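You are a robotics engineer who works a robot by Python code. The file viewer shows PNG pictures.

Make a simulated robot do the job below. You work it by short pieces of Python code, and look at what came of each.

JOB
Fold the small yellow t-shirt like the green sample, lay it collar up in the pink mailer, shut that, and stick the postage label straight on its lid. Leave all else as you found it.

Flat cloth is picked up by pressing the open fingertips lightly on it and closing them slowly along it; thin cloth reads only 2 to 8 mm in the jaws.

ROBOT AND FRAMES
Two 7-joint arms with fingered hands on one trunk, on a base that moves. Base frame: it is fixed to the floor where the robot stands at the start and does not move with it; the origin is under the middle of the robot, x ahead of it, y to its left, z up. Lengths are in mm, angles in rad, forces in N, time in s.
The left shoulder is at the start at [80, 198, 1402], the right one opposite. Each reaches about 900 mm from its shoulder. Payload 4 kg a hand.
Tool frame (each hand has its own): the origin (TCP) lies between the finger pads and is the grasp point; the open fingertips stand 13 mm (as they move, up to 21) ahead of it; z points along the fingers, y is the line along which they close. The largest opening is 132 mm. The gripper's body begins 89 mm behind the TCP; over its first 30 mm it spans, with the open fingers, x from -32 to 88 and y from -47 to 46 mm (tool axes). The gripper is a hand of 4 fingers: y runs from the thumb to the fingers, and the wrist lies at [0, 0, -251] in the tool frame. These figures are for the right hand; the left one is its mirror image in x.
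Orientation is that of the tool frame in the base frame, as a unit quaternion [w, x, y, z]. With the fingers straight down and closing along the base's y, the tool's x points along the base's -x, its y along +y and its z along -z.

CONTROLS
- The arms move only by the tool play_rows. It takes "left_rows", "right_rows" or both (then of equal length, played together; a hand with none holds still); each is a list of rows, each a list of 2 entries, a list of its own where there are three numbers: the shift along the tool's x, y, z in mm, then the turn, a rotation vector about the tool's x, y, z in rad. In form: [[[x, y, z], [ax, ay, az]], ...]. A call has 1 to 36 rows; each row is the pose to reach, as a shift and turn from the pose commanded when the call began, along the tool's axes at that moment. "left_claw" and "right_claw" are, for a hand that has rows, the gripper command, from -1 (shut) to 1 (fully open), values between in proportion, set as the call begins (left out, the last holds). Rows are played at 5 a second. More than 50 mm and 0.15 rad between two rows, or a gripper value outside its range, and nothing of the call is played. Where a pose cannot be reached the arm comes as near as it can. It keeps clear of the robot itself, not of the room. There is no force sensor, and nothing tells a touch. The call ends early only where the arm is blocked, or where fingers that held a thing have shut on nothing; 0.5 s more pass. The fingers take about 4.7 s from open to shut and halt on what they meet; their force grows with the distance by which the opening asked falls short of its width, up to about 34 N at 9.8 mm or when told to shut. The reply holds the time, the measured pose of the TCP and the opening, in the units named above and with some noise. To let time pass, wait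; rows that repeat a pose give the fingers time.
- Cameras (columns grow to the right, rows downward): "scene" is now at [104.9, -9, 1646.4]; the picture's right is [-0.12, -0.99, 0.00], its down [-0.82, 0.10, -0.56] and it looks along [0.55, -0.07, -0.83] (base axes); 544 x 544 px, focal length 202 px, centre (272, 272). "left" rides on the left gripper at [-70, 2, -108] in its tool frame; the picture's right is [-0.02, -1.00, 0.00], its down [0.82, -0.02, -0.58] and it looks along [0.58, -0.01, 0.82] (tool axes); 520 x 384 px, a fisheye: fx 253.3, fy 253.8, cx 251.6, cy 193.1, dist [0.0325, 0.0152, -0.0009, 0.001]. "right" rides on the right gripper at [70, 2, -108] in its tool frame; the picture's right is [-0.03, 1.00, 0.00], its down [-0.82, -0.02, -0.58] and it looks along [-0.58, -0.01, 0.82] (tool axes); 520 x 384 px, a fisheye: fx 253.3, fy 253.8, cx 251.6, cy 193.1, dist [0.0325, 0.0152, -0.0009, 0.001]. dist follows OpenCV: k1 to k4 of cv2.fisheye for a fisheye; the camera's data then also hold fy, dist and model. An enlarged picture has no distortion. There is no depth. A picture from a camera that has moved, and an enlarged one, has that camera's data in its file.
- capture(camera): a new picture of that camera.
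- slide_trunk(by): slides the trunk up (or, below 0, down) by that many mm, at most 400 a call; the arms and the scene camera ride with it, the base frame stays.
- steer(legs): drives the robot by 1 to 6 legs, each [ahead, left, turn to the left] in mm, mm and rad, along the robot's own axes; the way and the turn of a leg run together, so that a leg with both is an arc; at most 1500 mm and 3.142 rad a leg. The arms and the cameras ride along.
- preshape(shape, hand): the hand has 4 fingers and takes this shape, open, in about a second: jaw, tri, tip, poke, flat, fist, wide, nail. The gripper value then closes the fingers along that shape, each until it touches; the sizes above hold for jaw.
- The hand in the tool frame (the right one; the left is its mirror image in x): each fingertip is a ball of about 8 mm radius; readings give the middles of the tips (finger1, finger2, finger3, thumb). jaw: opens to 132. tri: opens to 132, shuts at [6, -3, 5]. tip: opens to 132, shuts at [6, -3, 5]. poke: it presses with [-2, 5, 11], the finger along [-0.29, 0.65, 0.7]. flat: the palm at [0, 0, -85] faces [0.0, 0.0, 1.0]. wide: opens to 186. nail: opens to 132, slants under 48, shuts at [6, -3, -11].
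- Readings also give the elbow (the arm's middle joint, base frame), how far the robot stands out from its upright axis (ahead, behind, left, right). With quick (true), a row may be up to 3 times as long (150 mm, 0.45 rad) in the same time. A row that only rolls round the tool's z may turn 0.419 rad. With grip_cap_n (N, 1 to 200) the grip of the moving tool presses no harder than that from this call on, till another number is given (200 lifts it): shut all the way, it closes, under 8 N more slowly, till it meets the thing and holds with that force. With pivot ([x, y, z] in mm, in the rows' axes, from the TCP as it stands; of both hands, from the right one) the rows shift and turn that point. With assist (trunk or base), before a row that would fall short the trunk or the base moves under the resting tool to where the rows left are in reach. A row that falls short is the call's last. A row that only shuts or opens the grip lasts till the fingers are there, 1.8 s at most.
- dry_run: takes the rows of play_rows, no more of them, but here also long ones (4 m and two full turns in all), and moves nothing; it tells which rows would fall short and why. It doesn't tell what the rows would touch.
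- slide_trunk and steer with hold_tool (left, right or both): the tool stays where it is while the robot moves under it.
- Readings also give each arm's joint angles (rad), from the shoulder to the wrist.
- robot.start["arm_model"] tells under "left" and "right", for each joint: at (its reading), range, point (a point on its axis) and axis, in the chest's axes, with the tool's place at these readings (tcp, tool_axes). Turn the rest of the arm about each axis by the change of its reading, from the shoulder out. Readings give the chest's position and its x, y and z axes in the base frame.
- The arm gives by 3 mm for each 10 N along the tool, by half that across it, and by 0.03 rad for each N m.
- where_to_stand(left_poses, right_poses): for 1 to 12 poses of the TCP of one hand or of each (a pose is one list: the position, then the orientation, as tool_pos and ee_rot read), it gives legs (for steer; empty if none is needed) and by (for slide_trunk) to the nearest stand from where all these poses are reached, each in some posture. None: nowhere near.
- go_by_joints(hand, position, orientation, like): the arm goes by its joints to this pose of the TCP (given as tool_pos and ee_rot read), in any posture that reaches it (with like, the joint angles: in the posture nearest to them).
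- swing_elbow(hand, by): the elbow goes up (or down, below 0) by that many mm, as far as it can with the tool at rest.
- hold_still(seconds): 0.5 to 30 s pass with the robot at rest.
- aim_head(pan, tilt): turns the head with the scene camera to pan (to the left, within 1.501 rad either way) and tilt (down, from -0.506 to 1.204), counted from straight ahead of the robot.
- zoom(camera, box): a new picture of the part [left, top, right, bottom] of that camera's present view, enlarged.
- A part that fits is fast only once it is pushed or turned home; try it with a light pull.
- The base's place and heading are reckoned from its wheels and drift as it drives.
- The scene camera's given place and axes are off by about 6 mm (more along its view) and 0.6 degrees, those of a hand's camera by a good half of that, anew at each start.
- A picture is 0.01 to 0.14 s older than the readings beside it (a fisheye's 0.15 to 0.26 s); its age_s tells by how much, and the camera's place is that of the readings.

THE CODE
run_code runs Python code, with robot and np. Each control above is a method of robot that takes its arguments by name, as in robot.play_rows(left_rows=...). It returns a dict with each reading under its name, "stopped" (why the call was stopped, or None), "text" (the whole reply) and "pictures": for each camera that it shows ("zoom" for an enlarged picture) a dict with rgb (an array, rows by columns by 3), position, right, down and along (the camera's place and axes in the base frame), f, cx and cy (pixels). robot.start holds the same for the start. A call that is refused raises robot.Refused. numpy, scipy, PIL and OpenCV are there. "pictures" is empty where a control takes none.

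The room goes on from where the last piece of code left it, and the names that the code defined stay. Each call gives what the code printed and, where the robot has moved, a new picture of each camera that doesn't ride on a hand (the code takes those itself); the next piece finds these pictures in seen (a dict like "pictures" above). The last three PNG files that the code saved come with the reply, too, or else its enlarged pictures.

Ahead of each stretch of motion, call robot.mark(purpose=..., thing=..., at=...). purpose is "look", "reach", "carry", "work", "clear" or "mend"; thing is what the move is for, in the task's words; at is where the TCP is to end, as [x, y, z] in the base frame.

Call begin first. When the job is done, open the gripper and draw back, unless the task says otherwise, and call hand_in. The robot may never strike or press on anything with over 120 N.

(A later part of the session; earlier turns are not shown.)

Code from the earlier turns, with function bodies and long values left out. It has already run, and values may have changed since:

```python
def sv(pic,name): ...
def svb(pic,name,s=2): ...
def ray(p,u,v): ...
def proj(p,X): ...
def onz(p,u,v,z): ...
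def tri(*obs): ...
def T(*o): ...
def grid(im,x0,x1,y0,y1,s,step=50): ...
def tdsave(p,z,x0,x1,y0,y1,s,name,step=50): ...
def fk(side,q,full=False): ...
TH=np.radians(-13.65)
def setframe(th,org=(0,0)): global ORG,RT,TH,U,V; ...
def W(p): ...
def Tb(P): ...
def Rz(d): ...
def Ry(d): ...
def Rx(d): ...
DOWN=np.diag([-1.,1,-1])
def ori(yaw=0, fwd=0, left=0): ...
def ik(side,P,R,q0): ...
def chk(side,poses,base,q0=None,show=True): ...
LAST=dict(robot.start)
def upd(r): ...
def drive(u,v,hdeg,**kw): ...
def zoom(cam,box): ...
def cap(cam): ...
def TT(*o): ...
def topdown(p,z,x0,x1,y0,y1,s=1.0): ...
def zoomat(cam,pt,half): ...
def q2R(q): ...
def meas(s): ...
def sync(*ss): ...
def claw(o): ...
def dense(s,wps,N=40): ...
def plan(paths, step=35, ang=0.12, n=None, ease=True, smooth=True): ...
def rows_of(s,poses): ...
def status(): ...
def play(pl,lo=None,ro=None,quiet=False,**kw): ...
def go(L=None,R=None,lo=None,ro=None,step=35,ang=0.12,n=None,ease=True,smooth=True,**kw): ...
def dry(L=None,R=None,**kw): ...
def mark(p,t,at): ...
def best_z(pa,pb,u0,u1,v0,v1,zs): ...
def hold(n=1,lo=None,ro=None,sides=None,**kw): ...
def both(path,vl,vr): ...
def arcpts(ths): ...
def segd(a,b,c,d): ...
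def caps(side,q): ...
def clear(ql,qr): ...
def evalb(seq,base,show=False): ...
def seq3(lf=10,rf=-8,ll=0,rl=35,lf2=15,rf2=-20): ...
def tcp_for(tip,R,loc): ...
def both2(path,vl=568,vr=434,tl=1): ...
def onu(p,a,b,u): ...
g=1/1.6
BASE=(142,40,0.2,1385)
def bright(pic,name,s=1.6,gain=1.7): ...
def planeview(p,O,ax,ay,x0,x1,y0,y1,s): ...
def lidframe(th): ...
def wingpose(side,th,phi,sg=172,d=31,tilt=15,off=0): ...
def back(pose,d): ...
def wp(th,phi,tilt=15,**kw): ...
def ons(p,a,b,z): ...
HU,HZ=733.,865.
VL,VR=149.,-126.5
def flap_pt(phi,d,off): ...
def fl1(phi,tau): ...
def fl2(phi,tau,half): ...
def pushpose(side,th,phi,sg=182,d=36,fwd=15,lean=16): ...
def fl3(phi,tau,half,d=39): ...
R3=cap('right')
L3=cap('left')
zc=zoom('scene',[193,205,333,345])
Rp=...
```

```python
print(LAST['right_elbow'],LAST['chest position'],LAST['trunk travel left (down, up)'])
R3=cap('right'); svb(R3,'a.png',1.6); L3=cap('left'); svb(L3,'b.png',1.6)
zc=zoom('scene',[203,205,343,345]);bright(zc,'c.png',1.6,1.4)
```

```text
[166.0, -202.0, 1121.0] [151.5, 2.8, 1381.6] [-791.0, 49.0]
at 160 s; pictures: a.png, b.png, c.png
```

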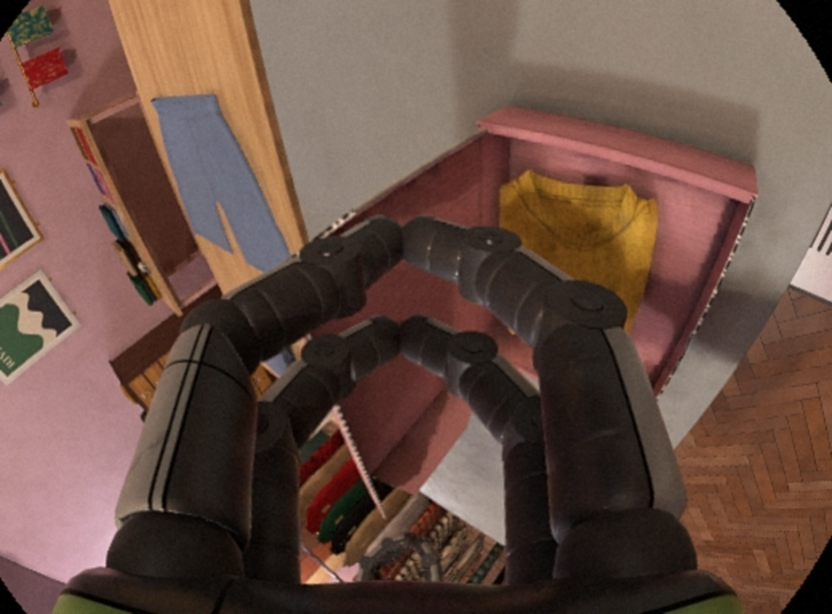

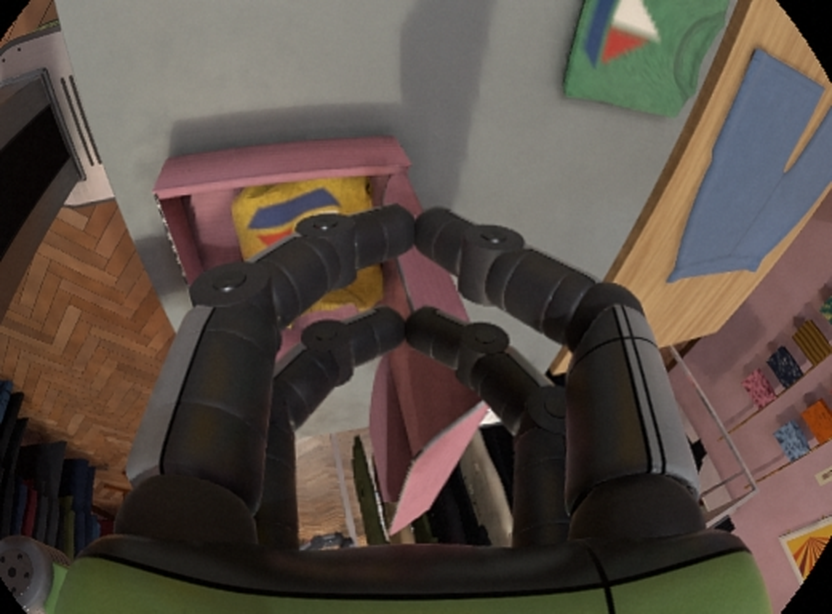

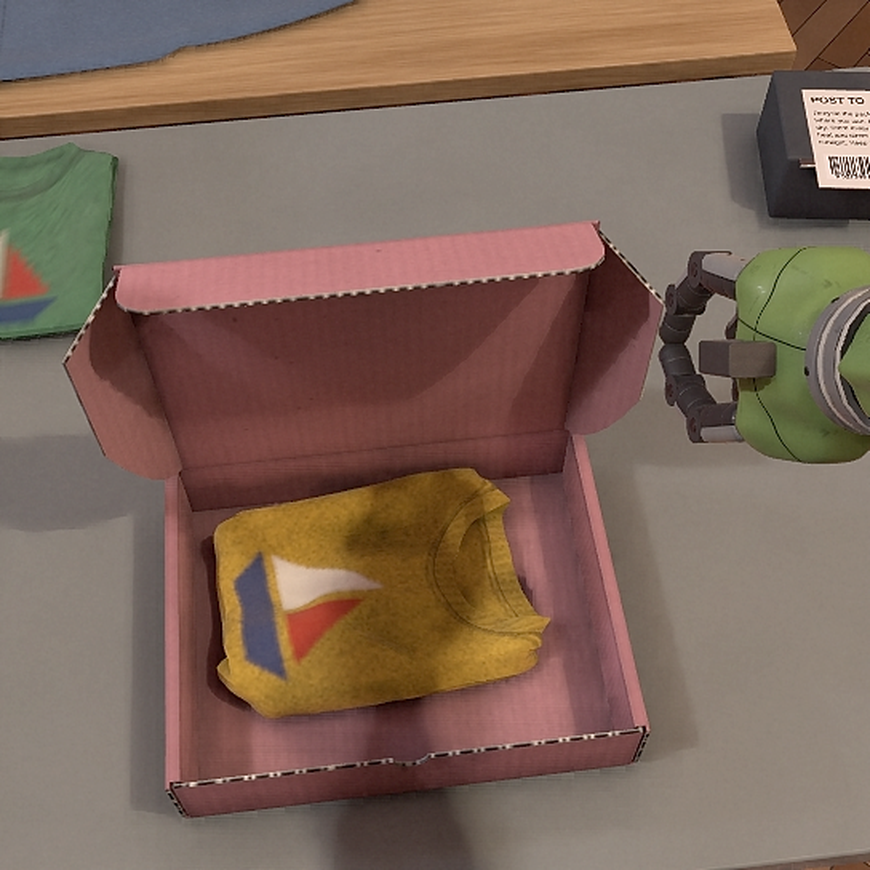

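```python
print('flap edge',TT((zc,140*g,312*g),(L3,393*g,505*g)) if False else ons(zc,360*g,290*g,1111),'crease',ons(zc,117*g,268*g,1089),ons(zc,599*g,223*g,1089),'front',ons(zc,170*g,785*g,866),ons(zc,644*g,728*g,866))
sync()
def pp(t,p,out=0,**kw):
    a=pushpose('left',t,p,**kw); b=pushpose('right',t,p,**kw)
    return (a[0]+[0,out,0],a[1]),(b[0]+[0,-out,0],b[1])
a0,b0=pp(88.5,48,out=22,d=34,lean=19); a1,b1=pp(88.5,50,d=34,lean=19)
Lp=[((680,245,1085),ori(90,15,-16)),a0,a1]; Rp=[((655,-222,1095),ori(90,24,14)),b0,b1]
evalb(list(zip(Lp,Rp)),BASE,True)
dry(Lp,Rp,step=20,ang=0.08)
mark('reach','mailer lid wings',a1[0])
go(Lp,Rp,lo=0,ro=0,step=20,ang=0.08)
R3=cap('right'); svb(R3,'a.png',1.6); L3=cap('left'); svb(L3,'b.png',1.6)
zc=zoom('scene',[193,205,333,345]);bright(zc,'c.png',1.6,1.4)
```

```text
flap edge [ 678.6   14.3 1111. ] crease [ 729.1  147.3 1089. ] [ 729.9 -127.3 1089. ] front [507.8 157.1 866. ] [ 508.2 -137.4  866. ]
[ 680  245 1085] [ 655 -222 1095] err 0 0 clear 235 0.18 -0.24 1.36 1.03 2.52 2.47 -0.96 | 0.35 -0.42 1.36 1.29 2.61 2.38 -1.02
[ 708.   219.4 1045.1] [ 708.  -196.9 1045.1] err 0 0 clear 258 0.14 -0.14 1.18 1.01 2.68 2.27 -0.79 | 0.28 -0.09 1.15 0.99 2.67 2.34 -0.95
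[ 707.   196.7 1045.1] [ 707.  -174.2 1045.1] err 0 0 clear 259 0.09 -0.15 1.18 1.03 2.68 2.26 -0.73 | 0.23 -0.11 1.15 1.02 2.67 2.33 -0.90
10 every row is in reach
left fingertips at the last pose, as now bent (base frame): [[732.0, 41.0, 1034.0], [722.0, 8.0, 1046.0], [736.0, 6.0, 1049.0], [745.0, 39.0, 1038.0]]
right fingertips at the last pose, as now bent (base frame): [[637.0, -349.0, 1033.0], [647.0, -317.0, 1045.0], [658.0, -321.0, 1048.0], [647.0, -354.0, 1036.0]]
STOPPED stopped in row 1 (right hand): the arm was blocked; the commanded pose is now the measured one
left at [ 665.4  247.7 1096. ] d [-41.6  51.   50.9] ang 5.1 open 0.0 tips [[-18.0, 6.6, 6.0], [17.3, 7.7, 4.6], [17.6, -7.0, 6.4], [-18.6, -7.6, 5.3]] q [0.183, -0.337, 1.477, 1.047, 2.423, 2.546, -1.03]
right at [ 621.5 -161.9 1104.6] d [-85.5  12.3  59.5] ang 26.7 open 0.0 tips [[18.1, 6.3, 4.9], [-18.1, 5.8, 5.3], [-17.7, -7.2, 4.7], [19.4, -5.0, 5.6]] q [0.147, -0.764, 1.178, 1.88, 2.717, 1.965, -0.661]
Traceback (most recent call last):
  File "code76", line 12, in <module>
    go(Lp,Rp,lo=0,ro=0,step=20,ang=0.08)
    ~~^^^^^^^^^^^^^^^^^^^^^^^^^^^^^^^^^^
  File "code11", line 55, in go
    return play(plan(paths,step,ang,n,ease,smooth),lo,ro,**kw)
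  File "code11", line 48, in play
    print('STOPPED',r['stopped']); status(); sync(*pl.keys()); raise RuntimeError('stopped')
                                                               ^^^^^^^^^^^^^^^^^^^^^^^^^^^^^
RuntimeError: stopped
at 160 s; pictures: scene
```

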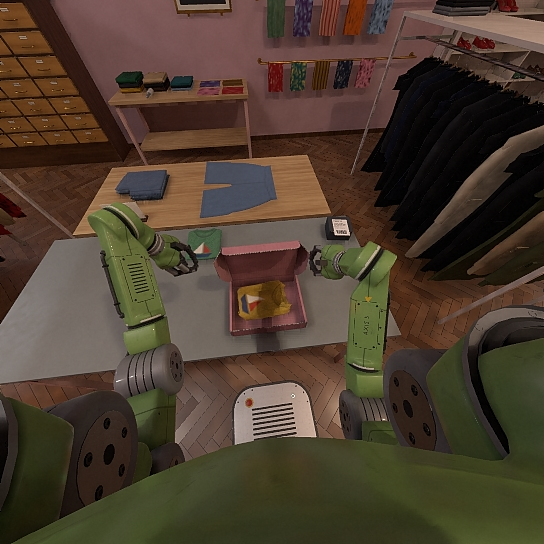

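```python
for kk,vv in LAST.items():
    if kk!='arm_model': print(kk,vv)
bright(zoom('scene',[290,220,470,400]),'a.png',1.7,1.4)
bright(zoom('scene',[310,330,480,500]),'b.png',1.5,1.6)
r=robot.dry_run(right_rows=[[[0,0,-5],[0,0,0]],[[10,0,-5],[0,0,0]]]); print(r['text'])
```

```text
stopped stopped in row 1 (right hand): the arm was blocked; the commanded pose is now the measured one
text clock: 0.0
left_tool_pos: [343.8, 180.3, 972.2]
left_ee_rot: [0.0, 0.0, 1.0, 0.0]
left_opening: 132.0
left_shape: jaw
left_fingertips: [[-18.1, 74.5, 5.1], [17.9, 73.8, 5.7], [18.2, -74.4, 5.2], [-17.1, -74.1, 5.5]]
left_joint angles: [-0.065, -0.941, 1.34, 1.491, 2.215, 2.423, -2.431]
left_elbow: [43.0, 200.0, 1162.0]
right_tool_pos: [352.6, -163.4, 1055.7]
right_ee_rot: [0.0, 0.0, 1.0, 0.0]
right_opening: 132.0
right_shape: jaw
right_fingertips: [[18.4, 73.7, 5.2], [-17.5, 74.0, 5.2], [-17.6, -73.4, 4.7], [17.6, -75.0, 4.9]]
right_joint angles: [-0.126, -0.991, 1.623, 1.429, 1.85, 2.857, 0.405]
right_elbow: [68.0, -199.0, 1196.0]
trunk travel left (down, up): [-811.0, 29.0]
robot x, y, heading: [2.5, -2.5, -0.005]
stands out: [440.0, 280.0, 280.0, 280.0]
chest position: [1.0, 0.0, 1401.9]
chest axes: [[1.0, 0.0, -0.0007], [0.0, 1.0, 0.0], [0.0007, 0.0, 1.0]]
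head pan, tilt: [-0.122, 0.977]
clock 160.3
left_tool_pos [705.1, 83.7, 1096.0]
left_ee_rot [-0.015, -0.62, 0.765, -0.175]
left_opening 0.0
left_shape jaw
left_fingertips [[-18.0, 6.6, 6.0], [17.3, 7.7, 4.6], [17.6, -7.0, 6.4], [-18.6, -7.6, 5.3]]
left_joint angles [0.183, -0.337, 1.477, 1.047, 2.423, 2.546, -1.03]
left_elbow [385.0, 171.0, 1186.0]
right_tool_pos [565.7, -304.0, 1104.6]
right_ee_rot [0.269, -0.564, 0.749, -0.221]
right_opening 0.0
right_shape jaw
right_fingertips [[18.1, 6.3, 4.9], [-18.1, 5.8, 5.3], [-17.7, -7.2, 4.7], [19.4, -5.0, 5.6]]
right_joint angles [0.147, -0.764, 1.178, 1.88, 2.717, 1.965, -0.661]
right_elbow [166.0, -202.0, 1121.0]
trunk travel left (down, up) [-791.0, 49.0]
robot x, y, heading [147.4, 4.7, -0.235]
stands out [560.0, 280.0, 330.0, 310.0]
chest position [151.0, 3.0, 1381.5]
chest axes [[0.972, -0.2351, -0.0014], [0.2351, 0.972, -0.0001], [0.0014, -0.0002, 1.0]]
head pan, tilt [-0.122, 0.977]
pictures {'scene': {'position': array([ 104.9,   -9. , 1646.4]), 'right': array([-0.1, -1. ,  0. ]), 'down': array([-0.8,  0.1, -0.6]), 'along': array([ 0.6, -0.1, -0.8]), 'f': 201.8, 'cx': 272.0, 'cy': 272.0, 'age_s': 0.043, 'rgb': array([[[ 20,   0,   0],
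        [ 66,  44,  28],
        [ 21,   0,   0],
        ...,
        [ 13,  10,  11],
        [ 14,  12,  12],
        [ 13,  10,  11]],

       [[136,  99,  72],
        [120,  87,  61],
        [ 52,  24,   3],
        ...,
        [ 12,   8,   9],
        [ 14,  10,  11],
        [ 16,  13,  14]],

       [[128,  84,  51],
        [117,  77,  46],
        [ 96,  61,  35],
        ...,
        [  9,   6,   7],
        [  8,   5,   5],
        [  8,   5,   6]],

       ...,

       [[ 23,  23,   7],
        [ 23,  23,   7],
        [ 23,  23,   7],
        ...,
        [ 75,  83,  40],
        [ 76,  84,  41],
        [ 77,  85,  41]],

       [[ 23,  23,   7],
        [ 25,  23,   7],
        [ 23,  22,   6],
        ...,
        [ 76,  84,  41],
        [ 77,  85,  42],
        [ 78,  85,  42]],

       [[ 22,  22,   7],
        [ 24,  24,   8],
        [ 25,  25,   9],
        ...,
        [ 76,  86,  42],
        [ 78,  85,  42],
        [ 77,  85,  41]]], shape=(544, 544, 3), dtype=uint8)}, 'right': {'position': array([ 282.5, -161.5, 1162.7]), 'right': array([0., 1., 0.]), 'down': array([ 0.8, -0. ,  0.6]), 'along': array([ 0.6, -0. , -0.8]), 'f': 253.3, 'cx': 251.6, 'cy': 193.1, 'fy': 253.8, 'dist': array([ 0.,  0., -0.,  0.]), 'model': 'fisheye', 'age_s': 0.211, 'rgb': array([[[0, 2, 0],
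        [0, 0, 0],
        [0, 0, 0],
        ...,
        [2, 1, 2],
        [2, 3, 1],
        [0, 0, 0]],

       [[0, 2, 0],
        [0, 0, 0],
        [0, 0, 0],
        ...,
        [2, 1, 3],
        [0, 0, 0],
        [0, 0, 0]],

       [[0, 0, 3],
        [1, 1, 2],
        [0, 0, 0],
        ...,
        [0, 0, 0],
        [0, 0, 0],
        [0, 0, 0]],

       ...,

       [[0, 0, 0],
        [0, 0, 0],
        [2, 2, 0],
        ...,
        [1, 2, 1],
        [2, 2, 1],
        [0, 1, 0]],

       [[0, 0, 0],
        [0, 0, 0],
        [2, 2, 2],
        ...,
        [0, 2, 1],
        [0, 1, 1],
        [0, 0, 0]],

       [[0, 1, 1],
        [0, 0, 1],
        [1, 0, 2],
        ...,
        [0, 0, 0],
        [0, 0, 0],
        [0, 0, 0]]], shape=(384, 520, 3), dtype=uint8)}, 'left': {'position': array([ 414.1,  182.8, 1079.6]), 'right': array([ 0., -1., -0.]), 'down': array([-0.8, -0. ,  0.6]), 'along': array([-0.6, -0. , -0.8]), 'f': 253.3, 'cx': 251.6, 'cy': 193.1, 'fy': 253.8, 'dist': array([ 0.,  0., -0.,  0.]), 'model': 'fisheye', 'age_s': 0.183, 'rgb': array([[[0, 0, 0],
        [0, 0, 0],
        [0, 0, 0],
        ...,
        [0, 0, 0],
        [0, 0, 0],
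        [0, 0, 0]],

       [[0, 0, 0],
        [0, 0, 0],
        [0, 0, 0],
        ...,
        [0, 0, 0],
        [0, 0, 1],
        [0, 1, 1]],

       [[0, 0, 0],
        [0, 0, 0],
        [0, 1, 0],
        ...,
        [0, 0, 0],
        [0, 0, 0],
        [0, 0, 0]],

       ...,

       [[2, 1, 2],
        [0, 0, 0],
        [0, 0, 0],
        ...,
        [0, 0, 0],
        [0, 0, 0],
        [0, 0, 1]],

       [[1, 0, 0],
        [0, 0, 0],
        [0, 0, 0],
        ...,
        [0, 0, 1],
        [0, 0, 2],
        [0, 1, 2]],

       [[0, 0, 1],
        [0, 0, 0],
        [0, 0, 0],
        ...,
        [0, 1, 1],
        [1, 1, 2],
        [1, 2, 2]]], shape=(384, 520, 3), dtype=uint8)}}
left joints allow a turn about the tool's z of [1.92, -4.189]
right joints allow a turn about the tool's z of [3.84, -0.524]
stopped in row 11 (right hand) the arm was blocked; the commanded pose is now the measured one
stopped in row 1 (right hand) the arm was blocked; the commanded pose is now the measured one
every row is in reach
right fingertips at the last pose, as now bent (base frame): [[555.0, -329.0, 1096.0], [563.0, -294.0, 1102.0], [573.0, -298.0, 1110.0], [563.0, -333.0, 1104.0]]
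at 160 s; pictures: scene, a.png, b.png
```

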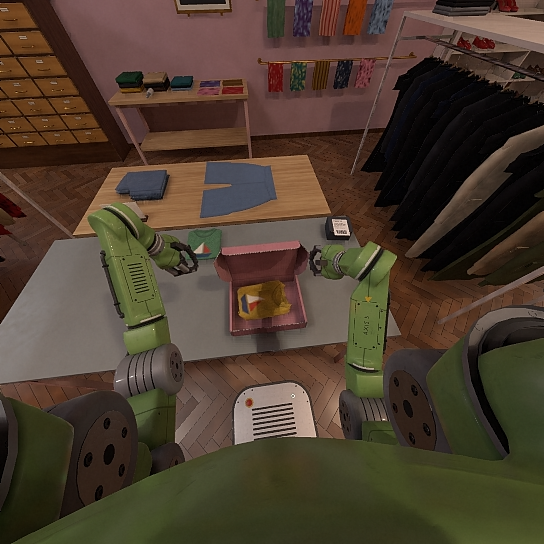

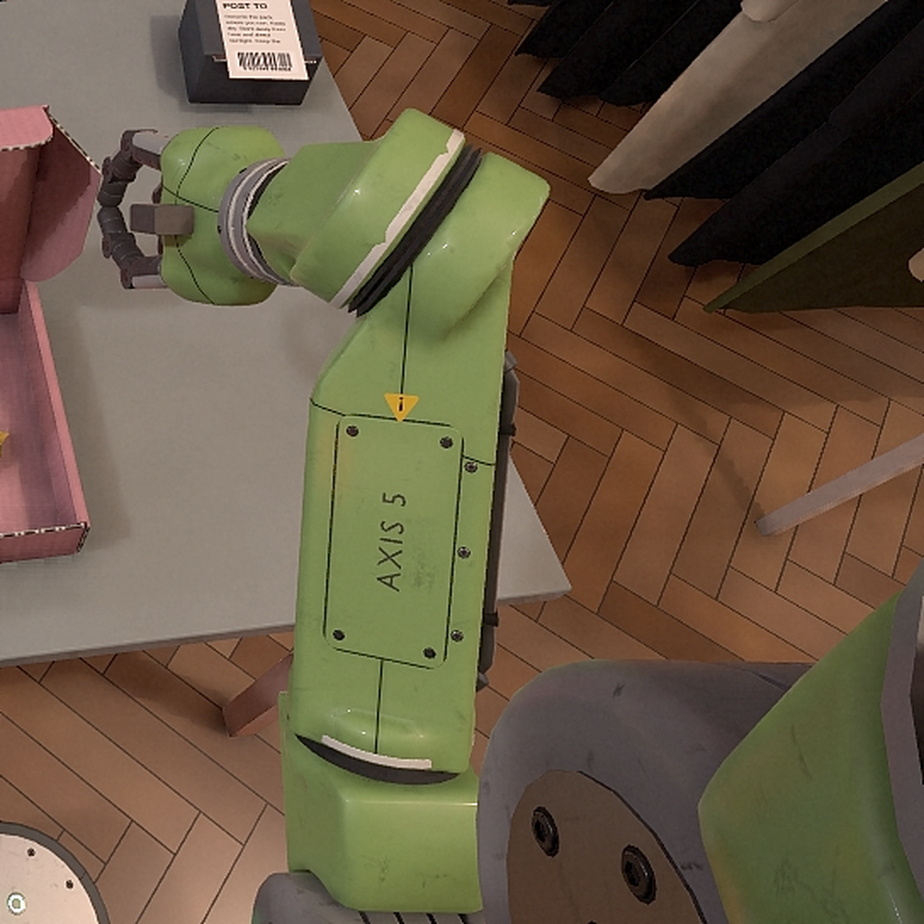

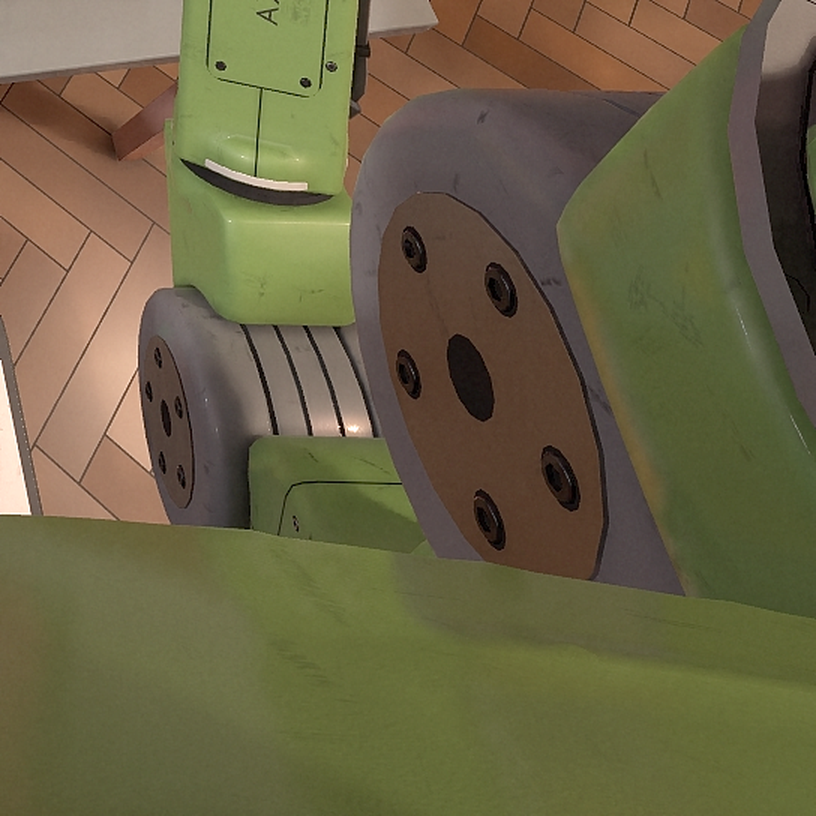

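```python
B2=(35,14,0.2,1382)
evalb([pp(88.5,48,out=22,d=34,lean=19)]+[pp(t,p,d=40,lean=18) for t,p in[(88.5,100),(60,100),(40,100),(22,100)]],B2,True)
chk('right',[((475,-20,930),ori(0,35)),((470,-20,900),ori(0,45)),((510,-20,895),ori(0,45)),((520,-20,875),ori(0,10))],B2,[0.2,-0.3,0.8,1.3,2.7,2,-0.8])
chk('right',[((475,-20,930),ori(90,35)),((470,-20,900),ori(90,45)),((510,-20,895),ori(90,45)),((520,-20,875),ori(90,10))],B2,[0.2,-0.3,0.8,1.3,2.7,2,-0.8])
```

```text
[ 708.   219.4 1045.1] [ 708.  -196.9 1045.1] err 0 0 clear 265 0.16 0.40 0.84 0.66 2.80 2.07 -0.74 | 0.18 0.45 0.67 0.84 2.76 2.15 -0.78
[ 685.9  170.  1044.9] [ 685.9 -147.5 1044.9] err 0 0 clear 265 0.06 0.26 0.93 0.77 2.74 2.11 -0.66 | 0.08 0.32 0.75 0.95 2.69 2.20 -0.71
[ 605.2  170.  1001.1] [ 605.2 -147.5 1001.1] err 0 0 clear 263 0.07 -0.13 1.05 1.06 2.73 2.14 -0.68 | 0.10 -0.04 0.85 1.24 2.67 2.24 -0.74
[565.9 170.  949.6] [ 565.9 -147.5  949.6] err 0 0 clear 258 0.08 -0.29 1.00 1.18 2.80 2.01 -0.65 | 0.10 -0.20 0.79 1.36 2.75 2.11 -0.70
[547.6 170.  894.2] [ 547.6 -147.5  894.2] err 0 0 clear 258 0.09 -0.22 0.65 1.40 2.84 1.93 -0.63 | 0.11 -0.23 0.66 1.40 2.84 1.94 -0.65
right [475. -20. 930.] err 0 0 -0.64 -0.47 0.54 1.84 2.27 1.70 1.67 elbow [  91.9 -200.7 1067.7]
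right [470. -20. 900.] err 0 0 -0.74 -0.52 0.40 1.84 2.20 1.37 2.00 elbow [  66.4 -228.  1065.3]
right [510. -20. 895.] err 0 0 -0.64 -0.42 0.40 1.75 2.28 1.31 1.93 elbow [  86.8 -204.4 1060. ]
right [520. -20. 875.] err 0 0 -0.42 -0.10 0.58 1.34 2.39 2.04 1.30 elbow [ 198.7 -145.4 1082.6]
right [475. -20. 930.] err 0 0 -0.64 -0.56 0.69 1.75 2.28 1.65 0.13 elbow [  90.2 -202.  1077.9]
right [470. -20. 900.] err 0 0 -0.74 -0.59 0.54 1.75 2.21 1.34 0.46 elbow [  66.3 -228.2 1073.3]
right [510. -20. 895.] err 0 0 -0.64 -0.49 0.53 1.66 2.28 1.28 0.38 elbow [  86.6 -204.6 1067.7]
right [520. -20. 875.] err 0 0 -0.42 -0.16 0.71 1.24 2.41 1.99 -0.24 elbow [ 197.7 -145.9 1092.1]
at 160 s; pictures: none, as the robot has not moved
```

```python
mark('reach','mailer lid wings',[707,-174,1045])
r=drive(38,14,0,hold_tool='both'); sync(); status()
x,y,h_=r['robot x, y, heading']; b_=Tb([x,y,0]); BASE=(b_[0]+2,b_[1],np.degrees(h_-TH),r['chest position'][2]); print(BASE)
zc=zoom('scene',[203,190,333,320]);bright(zc,'c.png',1.6,1.4)
R3=cap('right'); L3=cap('left'); svb(L3,'b.png',1.6)
```

```text
base [44.  11.6  0. ] -0.33017020119208634 None
left at [ 665.1  247.2 1095.5] d [0. 0. 0.] ang 0.0 open 6.2 tips [[-18.3, 3.4, 4.8], [17.8, 6.6, 4.2], [18.1, -6.3, 4.1], [-18.3, -9.8, 2.9]] q [0.201, 0.197, 1.134, 0.759, 2.55, 2.37, -0.942]
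right at [ 621.7 -162.7 1105. ] d [0. 0. 0.] ang 0.0 open 0.0 tips [[18.0, 8.0, 5.0], [-18.0, 5.9, 3.8], [-17.8, -7.6, 3.8], [19.4, -5.0, 5.6]] q [0.023, -0.372, 1.136, 1.503, 2.67, 1.902, -0.541]
(np.float64(46.00248088138436), np.float64(11.612134871908959), np.float64(-0.33017020119208634), 1381.6)
at 164 s; pictures: scene, c.png, b.png
```

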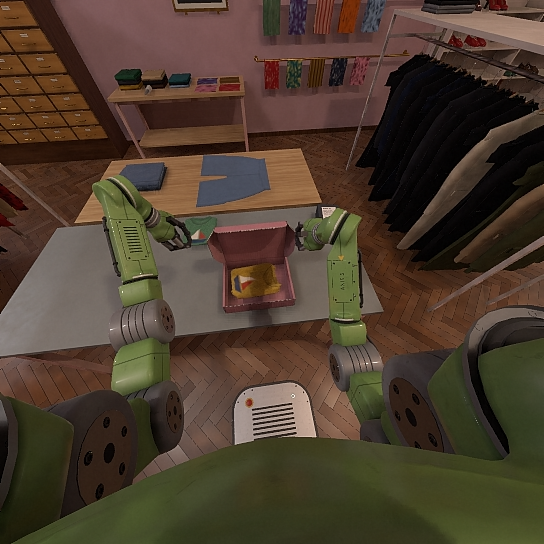

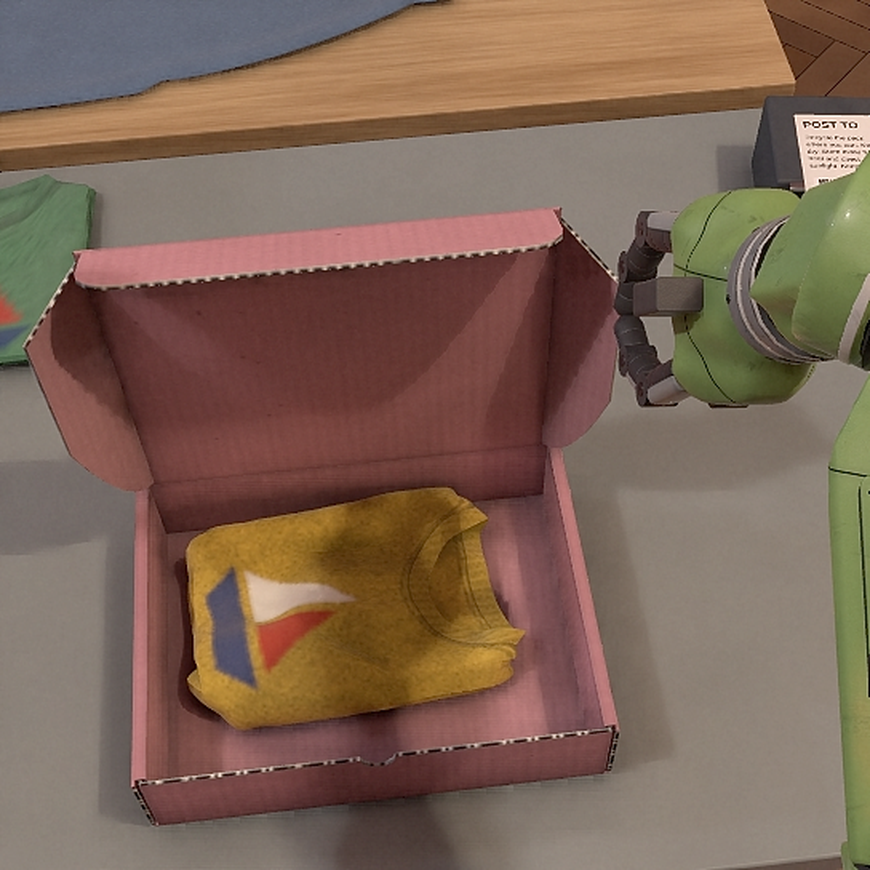

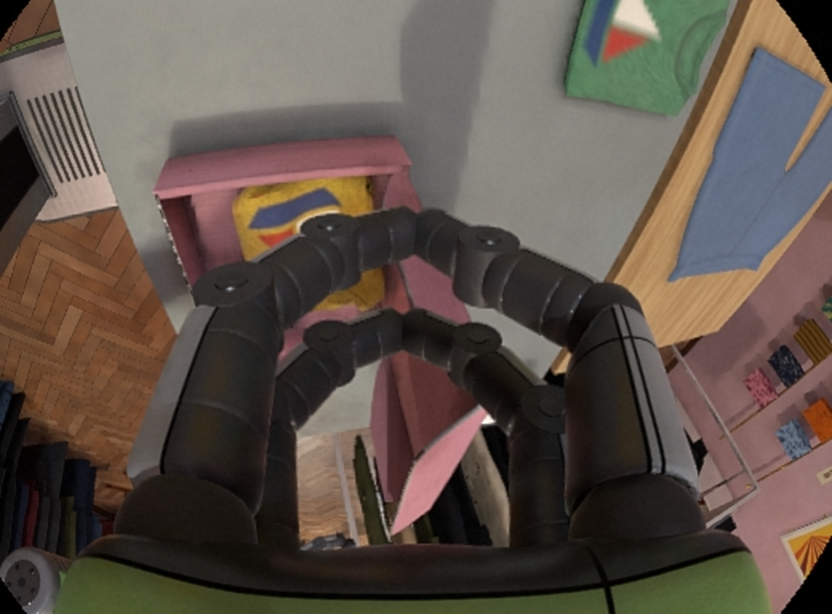

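```python
a0,b0=pp(88.5,48,out=22,d=34,lean=18,fwd=12); a1,b1=pp(88.5,50,d=34,lean=18,fwd=12)
Lp=[((680,245,1085),ori(90,13,-16)),a0,a1]; Rp=[((655,-215,1095),ori(90,24,13)),b0,b1]
dry(Lp,Rp,step=20,ang=0.08)
go(Lp,Rp,lo=0,ro=0,step=20,ang=0.08)
R3=cap('right'); svb(R3,'a.png',1.6); L3=cap('left'); svb(L3,'b.png',1.6)
zc=zoom('scene',[185,190,330,335]);bright(zc,'c.png',1.6,1.4)
```

```text
10 every row is in reach
left fingertips at the last pose, as now bent (base frame): [[735.0, 41.0, 1038.0], [724.0, 8.0, 1049.0], [734.0, 7.0, 1051.0], [744.0, 40.0, 1041.0]]
right fingertips at the last pose, as now bent (base frame): [[636.0, -349.0, 1034.0], [646.0, -317.0, 1046.0], [658.0, -320.0, 1048.0], [648.0, -354.0, 1036.0]]
t 168.8 rows 10
left at [ 707.5  196.8 1045.9] d [0.3 0.1 0.4] ang 0.4 open 14.3 tips [[-18.1, 5.1, 4.1], [18.0, 8.5, 1.4], [17.8, -7.3, 1.8], [-18.0, -11.0, 2.0]] q [0.117, 0.403, 0.843, 0.688, 2.719, 2.159, -0.744]
right at [ 707.3 -174.7 1046.2] d [ 0.  -0.5  0.7] ang 0.2 open 0.0 tips [[18.0, 8.0, 5.0], [-18.0, 5.9, 3.8], [-17.8, -7.6, 3.8], [19.4, -5.0, 5.6]] q [0.12, 0.408, 0.848, 0.668, 2.731, 2.152, -0.752]
at 169 s; pictures: scene, a.png, b.png, c.png
```

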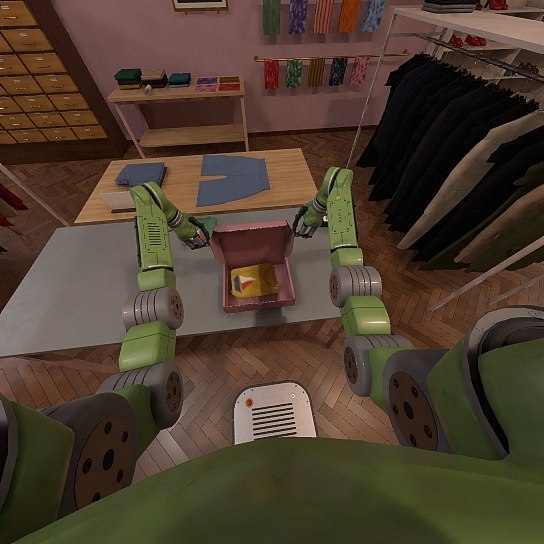

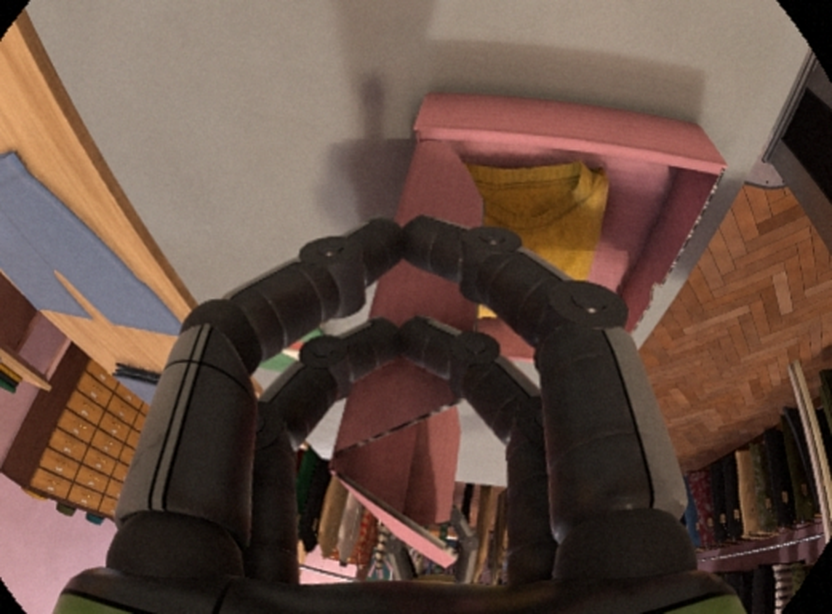

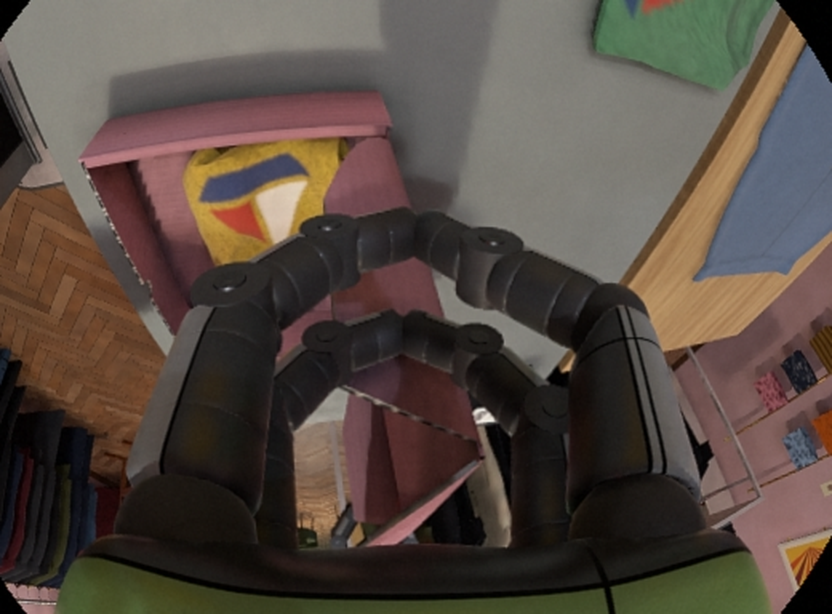

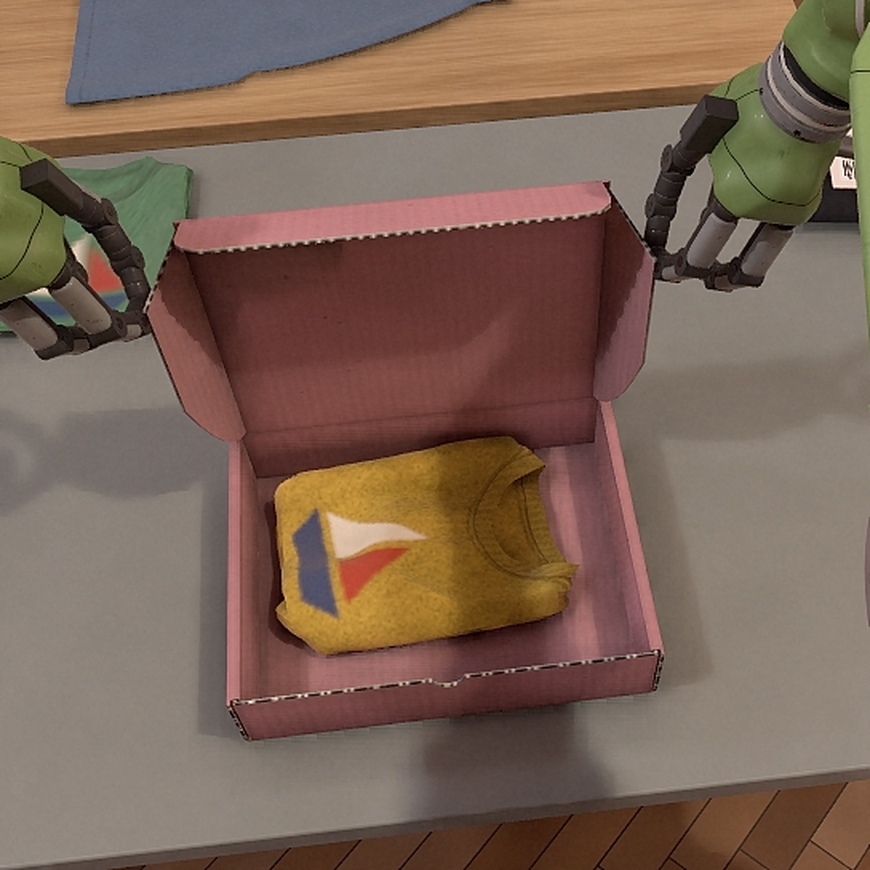

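```python
seq=[pp(88.5,68,d=34,lean=18,fwd=12),pp(88,86,d=35,lean=18,fwd=12),pp(86,100,d=36,lean=18,fwd=12),pp(74,100,d=36,lean=18,fwd=12),pp(62,100,d=36,lean=18,fwd=11)]
mark('work','mailer lid',pp(22,100)[0][0])
go([s[0] for s in seq],[s[1] for s in seq],step=11)
R3=cap('right'); svb(R3,'a.png',1.6); L3=cap('left'); svb(L3,'b.png',1.6)
zc=zoom('scene',[185,190,330,335]);bright(zc,'c.png',1.6,1.4)
```

```text
t 172.4 rows 12
left at [ 614.2  170.5 1008.1] d [ 0.4 -0.3  0.7] ang 0.4 open 12.4 tips [[-17.7, 2.9, 2.2], [18.7, 6.0, 1.0], [17.4, -4.2, 0.5], [-17.4, -6.4, -0.7]] q [0.086, -0.061, 1.052, 0.998, 2.665, 2.253, -0.752]
right at [ 614.2 -148.4 1007.8] d [ 0.3 -0.1  0.4] ang 0.3 open 0.0 tips [[18.0, 8.0, 5.0], [-17.9, 5.8, 5.6], [-18.4, -8.9, 4.8], [19.4, -5.0, 5.6]] q [0.087, -0.059, 1.065, 0.977, 2.672, 2.248, -0.757]
at 173 s; pictures: scene, a.png, b.png, c.png
```

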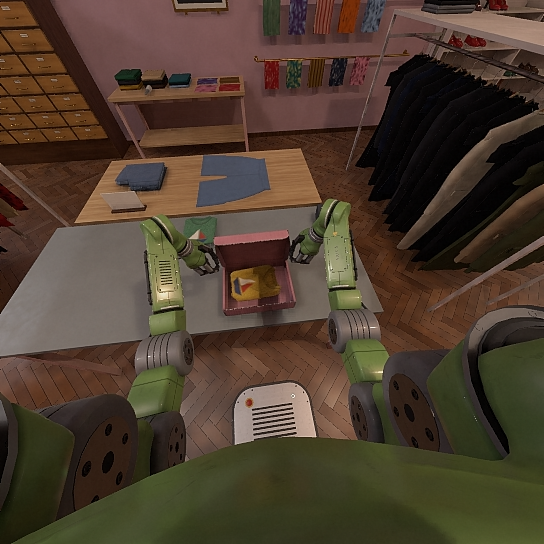

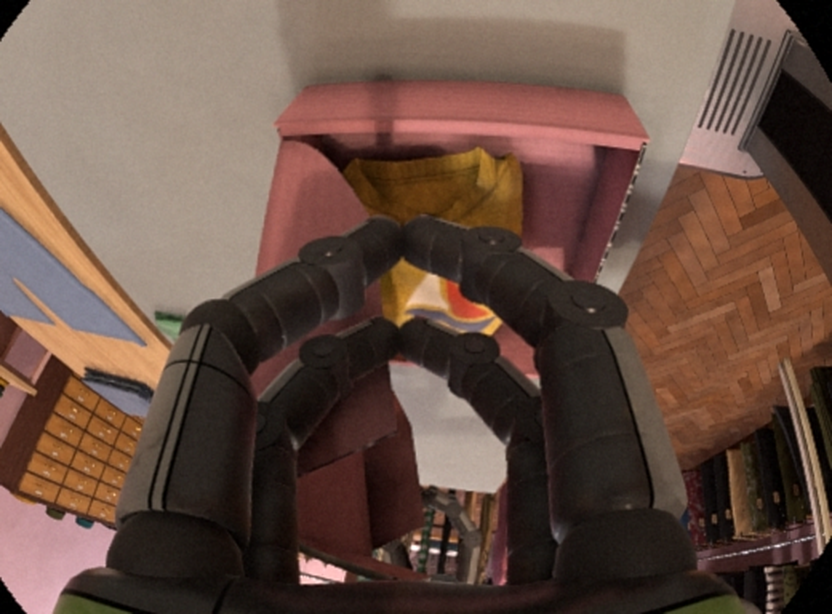

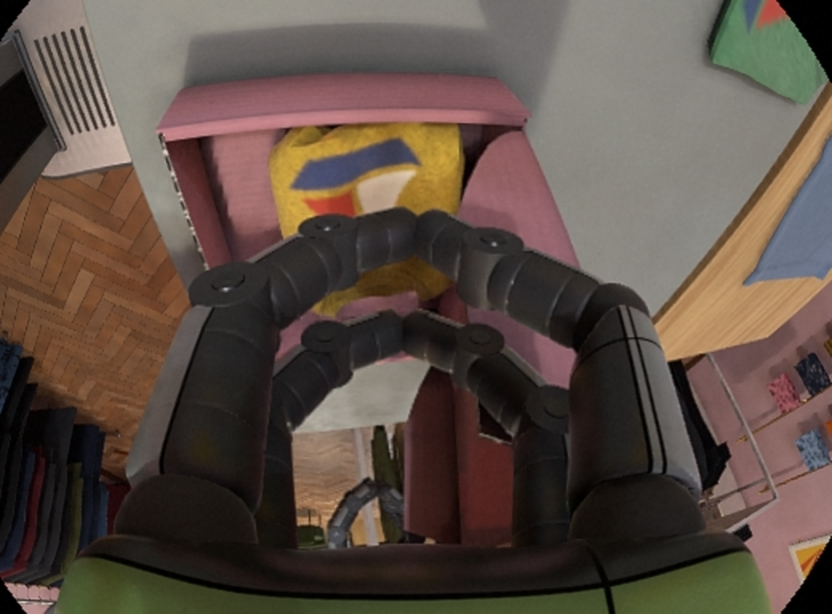

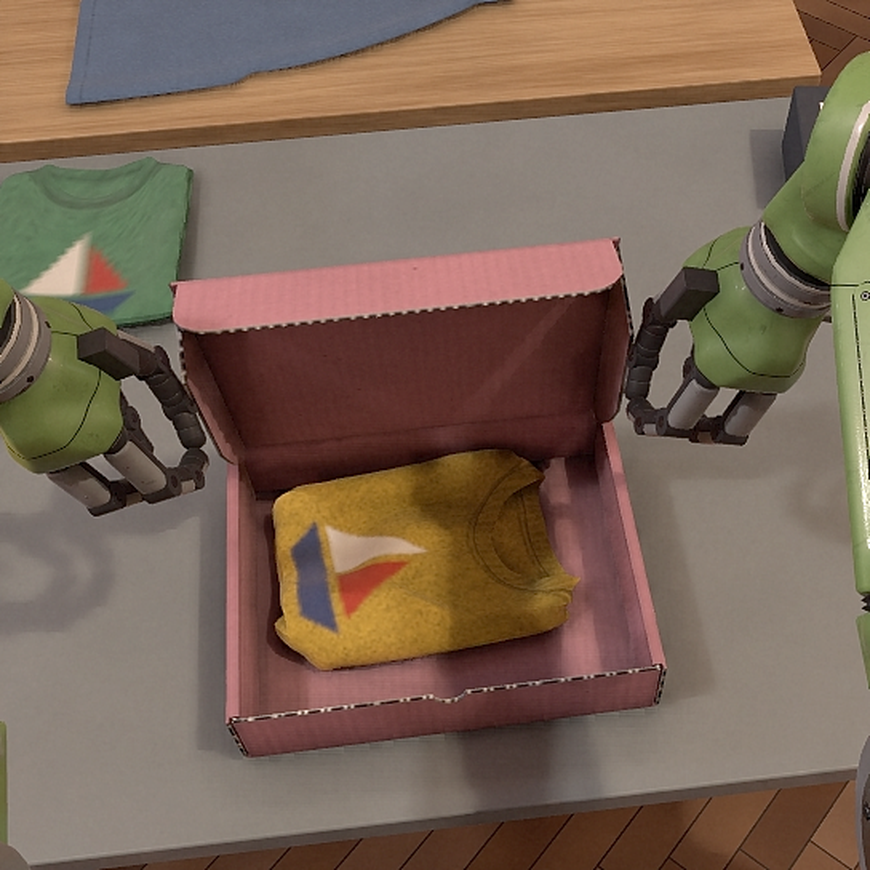

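```python
def straddle(side,th,fwd,sg=185,psi=22,out=0,nB=-10.5,D=52,wB=-15,lean=0):
    s,n=lidframe(th); g_=1 if side=='left' else -1; w=np.array([0,g_,0.])
    B=np.array([HU,VL if side=='left' else VR,HZ])+s*sg+n*nB+w*(wB+out)
    R=Rx(-g_*lean)@Ry(-fwd)@Rz(90-g_*psi)@DOWN
    return tcp_for(B,R,[18*g_,-D/2,5]),R
def showst(side,pose,th,D=52):
    s,n=lidframe(th); g_=1 if side=='left' else -1; O=np.array([HU,VL if side=='left' else VR,HZ])
    for nm,l in (('B',[18*g_,-D/2,5]),('F',[18*g_,D/2,5]),('Bo',[-18*g_,-D/2,5]),('Fo',[-18*g_,D/2,5]),('Fkn',[18*g_,68,-50])):
        p=pose[0]+pose[1]@np.array(l,float); q=p-O; print('  ',side,nm,'s %.0f n %.0f w %.0f z %.0f'%(q@s,q@n,q[1]*g_,p[2]))
HU=722.
for th,f in((86,8),(45,32),(22,45)):
    showst('left',straddle('left',th,f),th)
showst('right',straddle('right',86,8),86)
evalb([(straddle('left',t,f,out=o),straddle('right',t,f,out=o)) for t,f,o in[(86,8,55),(86,8,0),(65,20,0),(45,32,0),(22,45,0)]],BASE,True)
```

```text
left B s 185 n -11 w -15 z 1050
   left F s 182 n 38 w 4 z 1044
   left Bo s 186 n -24 w 18 z 1052
   left Fo s 183 n 24 w 38 z 1045
   left Fkn s 234 n 80 w 20 z 1093
   left B s 185 n -11 w -15 z 1003
   left F s 196 n 36 w 4 z 978
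   left Bo s 182 n -24 w 18 z 1010
   left Fo s 193 n 23 w 38 z 985
   left Fkn s 258 n 62 w 20 z 1004
   left B s 185 n -10 w -15 z 944
   left F s 204 n 34 w 4 z 910
   left Bo s 180 n -23 w 18 z 954
   left Fo s 199 n 21 w 38 z 919
   left Fkn s 270 n 48 w 20 z 921
   right B s 185 n -11 w -15 z 1050
   right F s 182 n 38 w 4 z 1044
   right Bo s 186 n -24 w 18 z 1052
   right Fo s 183 n 24 w 38 z 1045
   right Fkn s 234 n 80 w 20 z 1093
[ 701.7  215.4 1052.8] [ 701.7 -192.9 1052.8] err 0 0 clear 265 0.02 0.43 0.93 0.56 2.35 2.23 -1.19 | 0.01 0.44 0.93 0.54 2.35 2.22 -1.19
[ 701.7  160.4 1052.8] [ 701.7 -137.9 1052.8] err 0 0 clear 194 -0.08 0.44 0.91 0.57 2.33 2.24 -1.10 | -0.10 0.46 0.91 0.55 2.34 2.22 -1.09
[ 635.3  160.4 1035.9] [ 635.3 -137.9 1035.9] err 0 0 clear 194 -0.11 -0.10 1.08 1.11 2.35 2.17 -1.04 | -0.12 -0.09 1.09 1.09 2.35 2.16 -1.04
[581.2 160.4 998.3] [ 581.2 -137.9  998.3] err 0 0 clear 194 -0.14 -0.46 0.96 1.55 2.49 1.81 -0.82 | -0.15 -0.46 0.97 1.53 2.50 1.81 -0.82
[538.6 160.4 935.3] [ 538.6 -137.9  935.3] err 0 0 clear 194 -0.20 -0.69 0.71 1.76 2.65 1.19 -0.47 | -0.21 -0.69 0.72 1.74 2.65 1.19 -0.48
at 173 s; pictures: none, as the robot has not moved
```

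```python
def st(t,f,**kw): return straddle('left',t,f,sg=174,**kw),straddle('right',t,f,sg=174,**kw)
a,b=st(84,8,out=58)
Lp=[((626,195,1016),ori(90,11,-16)),((655,218,1030),ori(80,10,-9)),a]; Rp=[((626,-173,1016),ori(90,11,16)),((655,-196,1030),ori(100,10,9)),b]
dry(Lp,Rp,step=18,ang=0.08)
mark('mend','mailer lid',a[0])
go(Lp[:1],Rp[:1],step=12)
go(Lp[1:],Rp[1:],lo=37,ro=37,n=9)
R3=cap('right'); svb(R3,'a.png',1.6); L3=cap('left'); svb(L3,'b.png',1.6)
zc=zoom('scene',[185,190,330,335]);bright(zc,'c.png',1.6,1.4)
```

```text
10 every row is in reach
left fingertips at the last pose, as now bent (base frame): [[734.0, 66.0, 1038.0], [711.0, 38.0, 1037.0], [724.0, 29.0, 1039.0], [748.0, 56.0, 1042.0]]
right fingertips at the last pose, as now bent (base frame): [[626.0, -374.0, 1037.0], [623.0, -338.0, 1036.0], [635.0, -336.0, 1037.0], [639.0, -373.0, 1039.0]]
t 176.2 rows 3
left at [ 625.8  194.8 1016.3] d [-0.2 -0.2  0.3] ang 0.3 open 13.5 tips [[-17.6, 5.3, 4.2], [17.7, 9.0, 2.9], [17.8, -6.7, 3.0], [-17.7, -11.0, 2.1]] q [0.119, 0.003, 1.058, 0.93, 2.616, 2.285, -0.815]
right at [ 626.1 -173.  1015.9] d [ 0.1 -0.  -0.1] ang 0.3 open 0.0 tips [[18.0, 8.0, 5.0], [-18.5, 5.6, 4.0], [-17.9, -7.2, 4.5], [19.4, -5.0, 5.6]] q [0.12, 0.002, 1.066, 0.92, 2.628, 2.271, -0.815]
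t 178.7 rows 9
left at [ 696.1  218.3 1041.9] d [-0.2 -0.1  0.2] ang 0.1 open 38.6 tips [[-18.2, 26.3, 5.3], [18.7, 27.7, 5.8], [17.1, -27.3, 4.3], [-17.5, -26.2, 4.9]] q [0.017, 0.401, 0.944, 0.569, 2.36, 2.211, -1.183]
right at [ 696.6 -195.7 1042.1] d [0.2 0.2 0.4] ang 0.2 open 37.0 tips [[17.7, 26.8, 5.8], [-18.6, 26.5, 6.9], [-17.7, -27.2, 5.9], [18.9, -26.0, 4.9]] q [0.019, 0.405, 0.948, 0.557, 2.37, 2.201, -1.182]
at 179 s; pictures: scene, a.png, b.png, c.png
```

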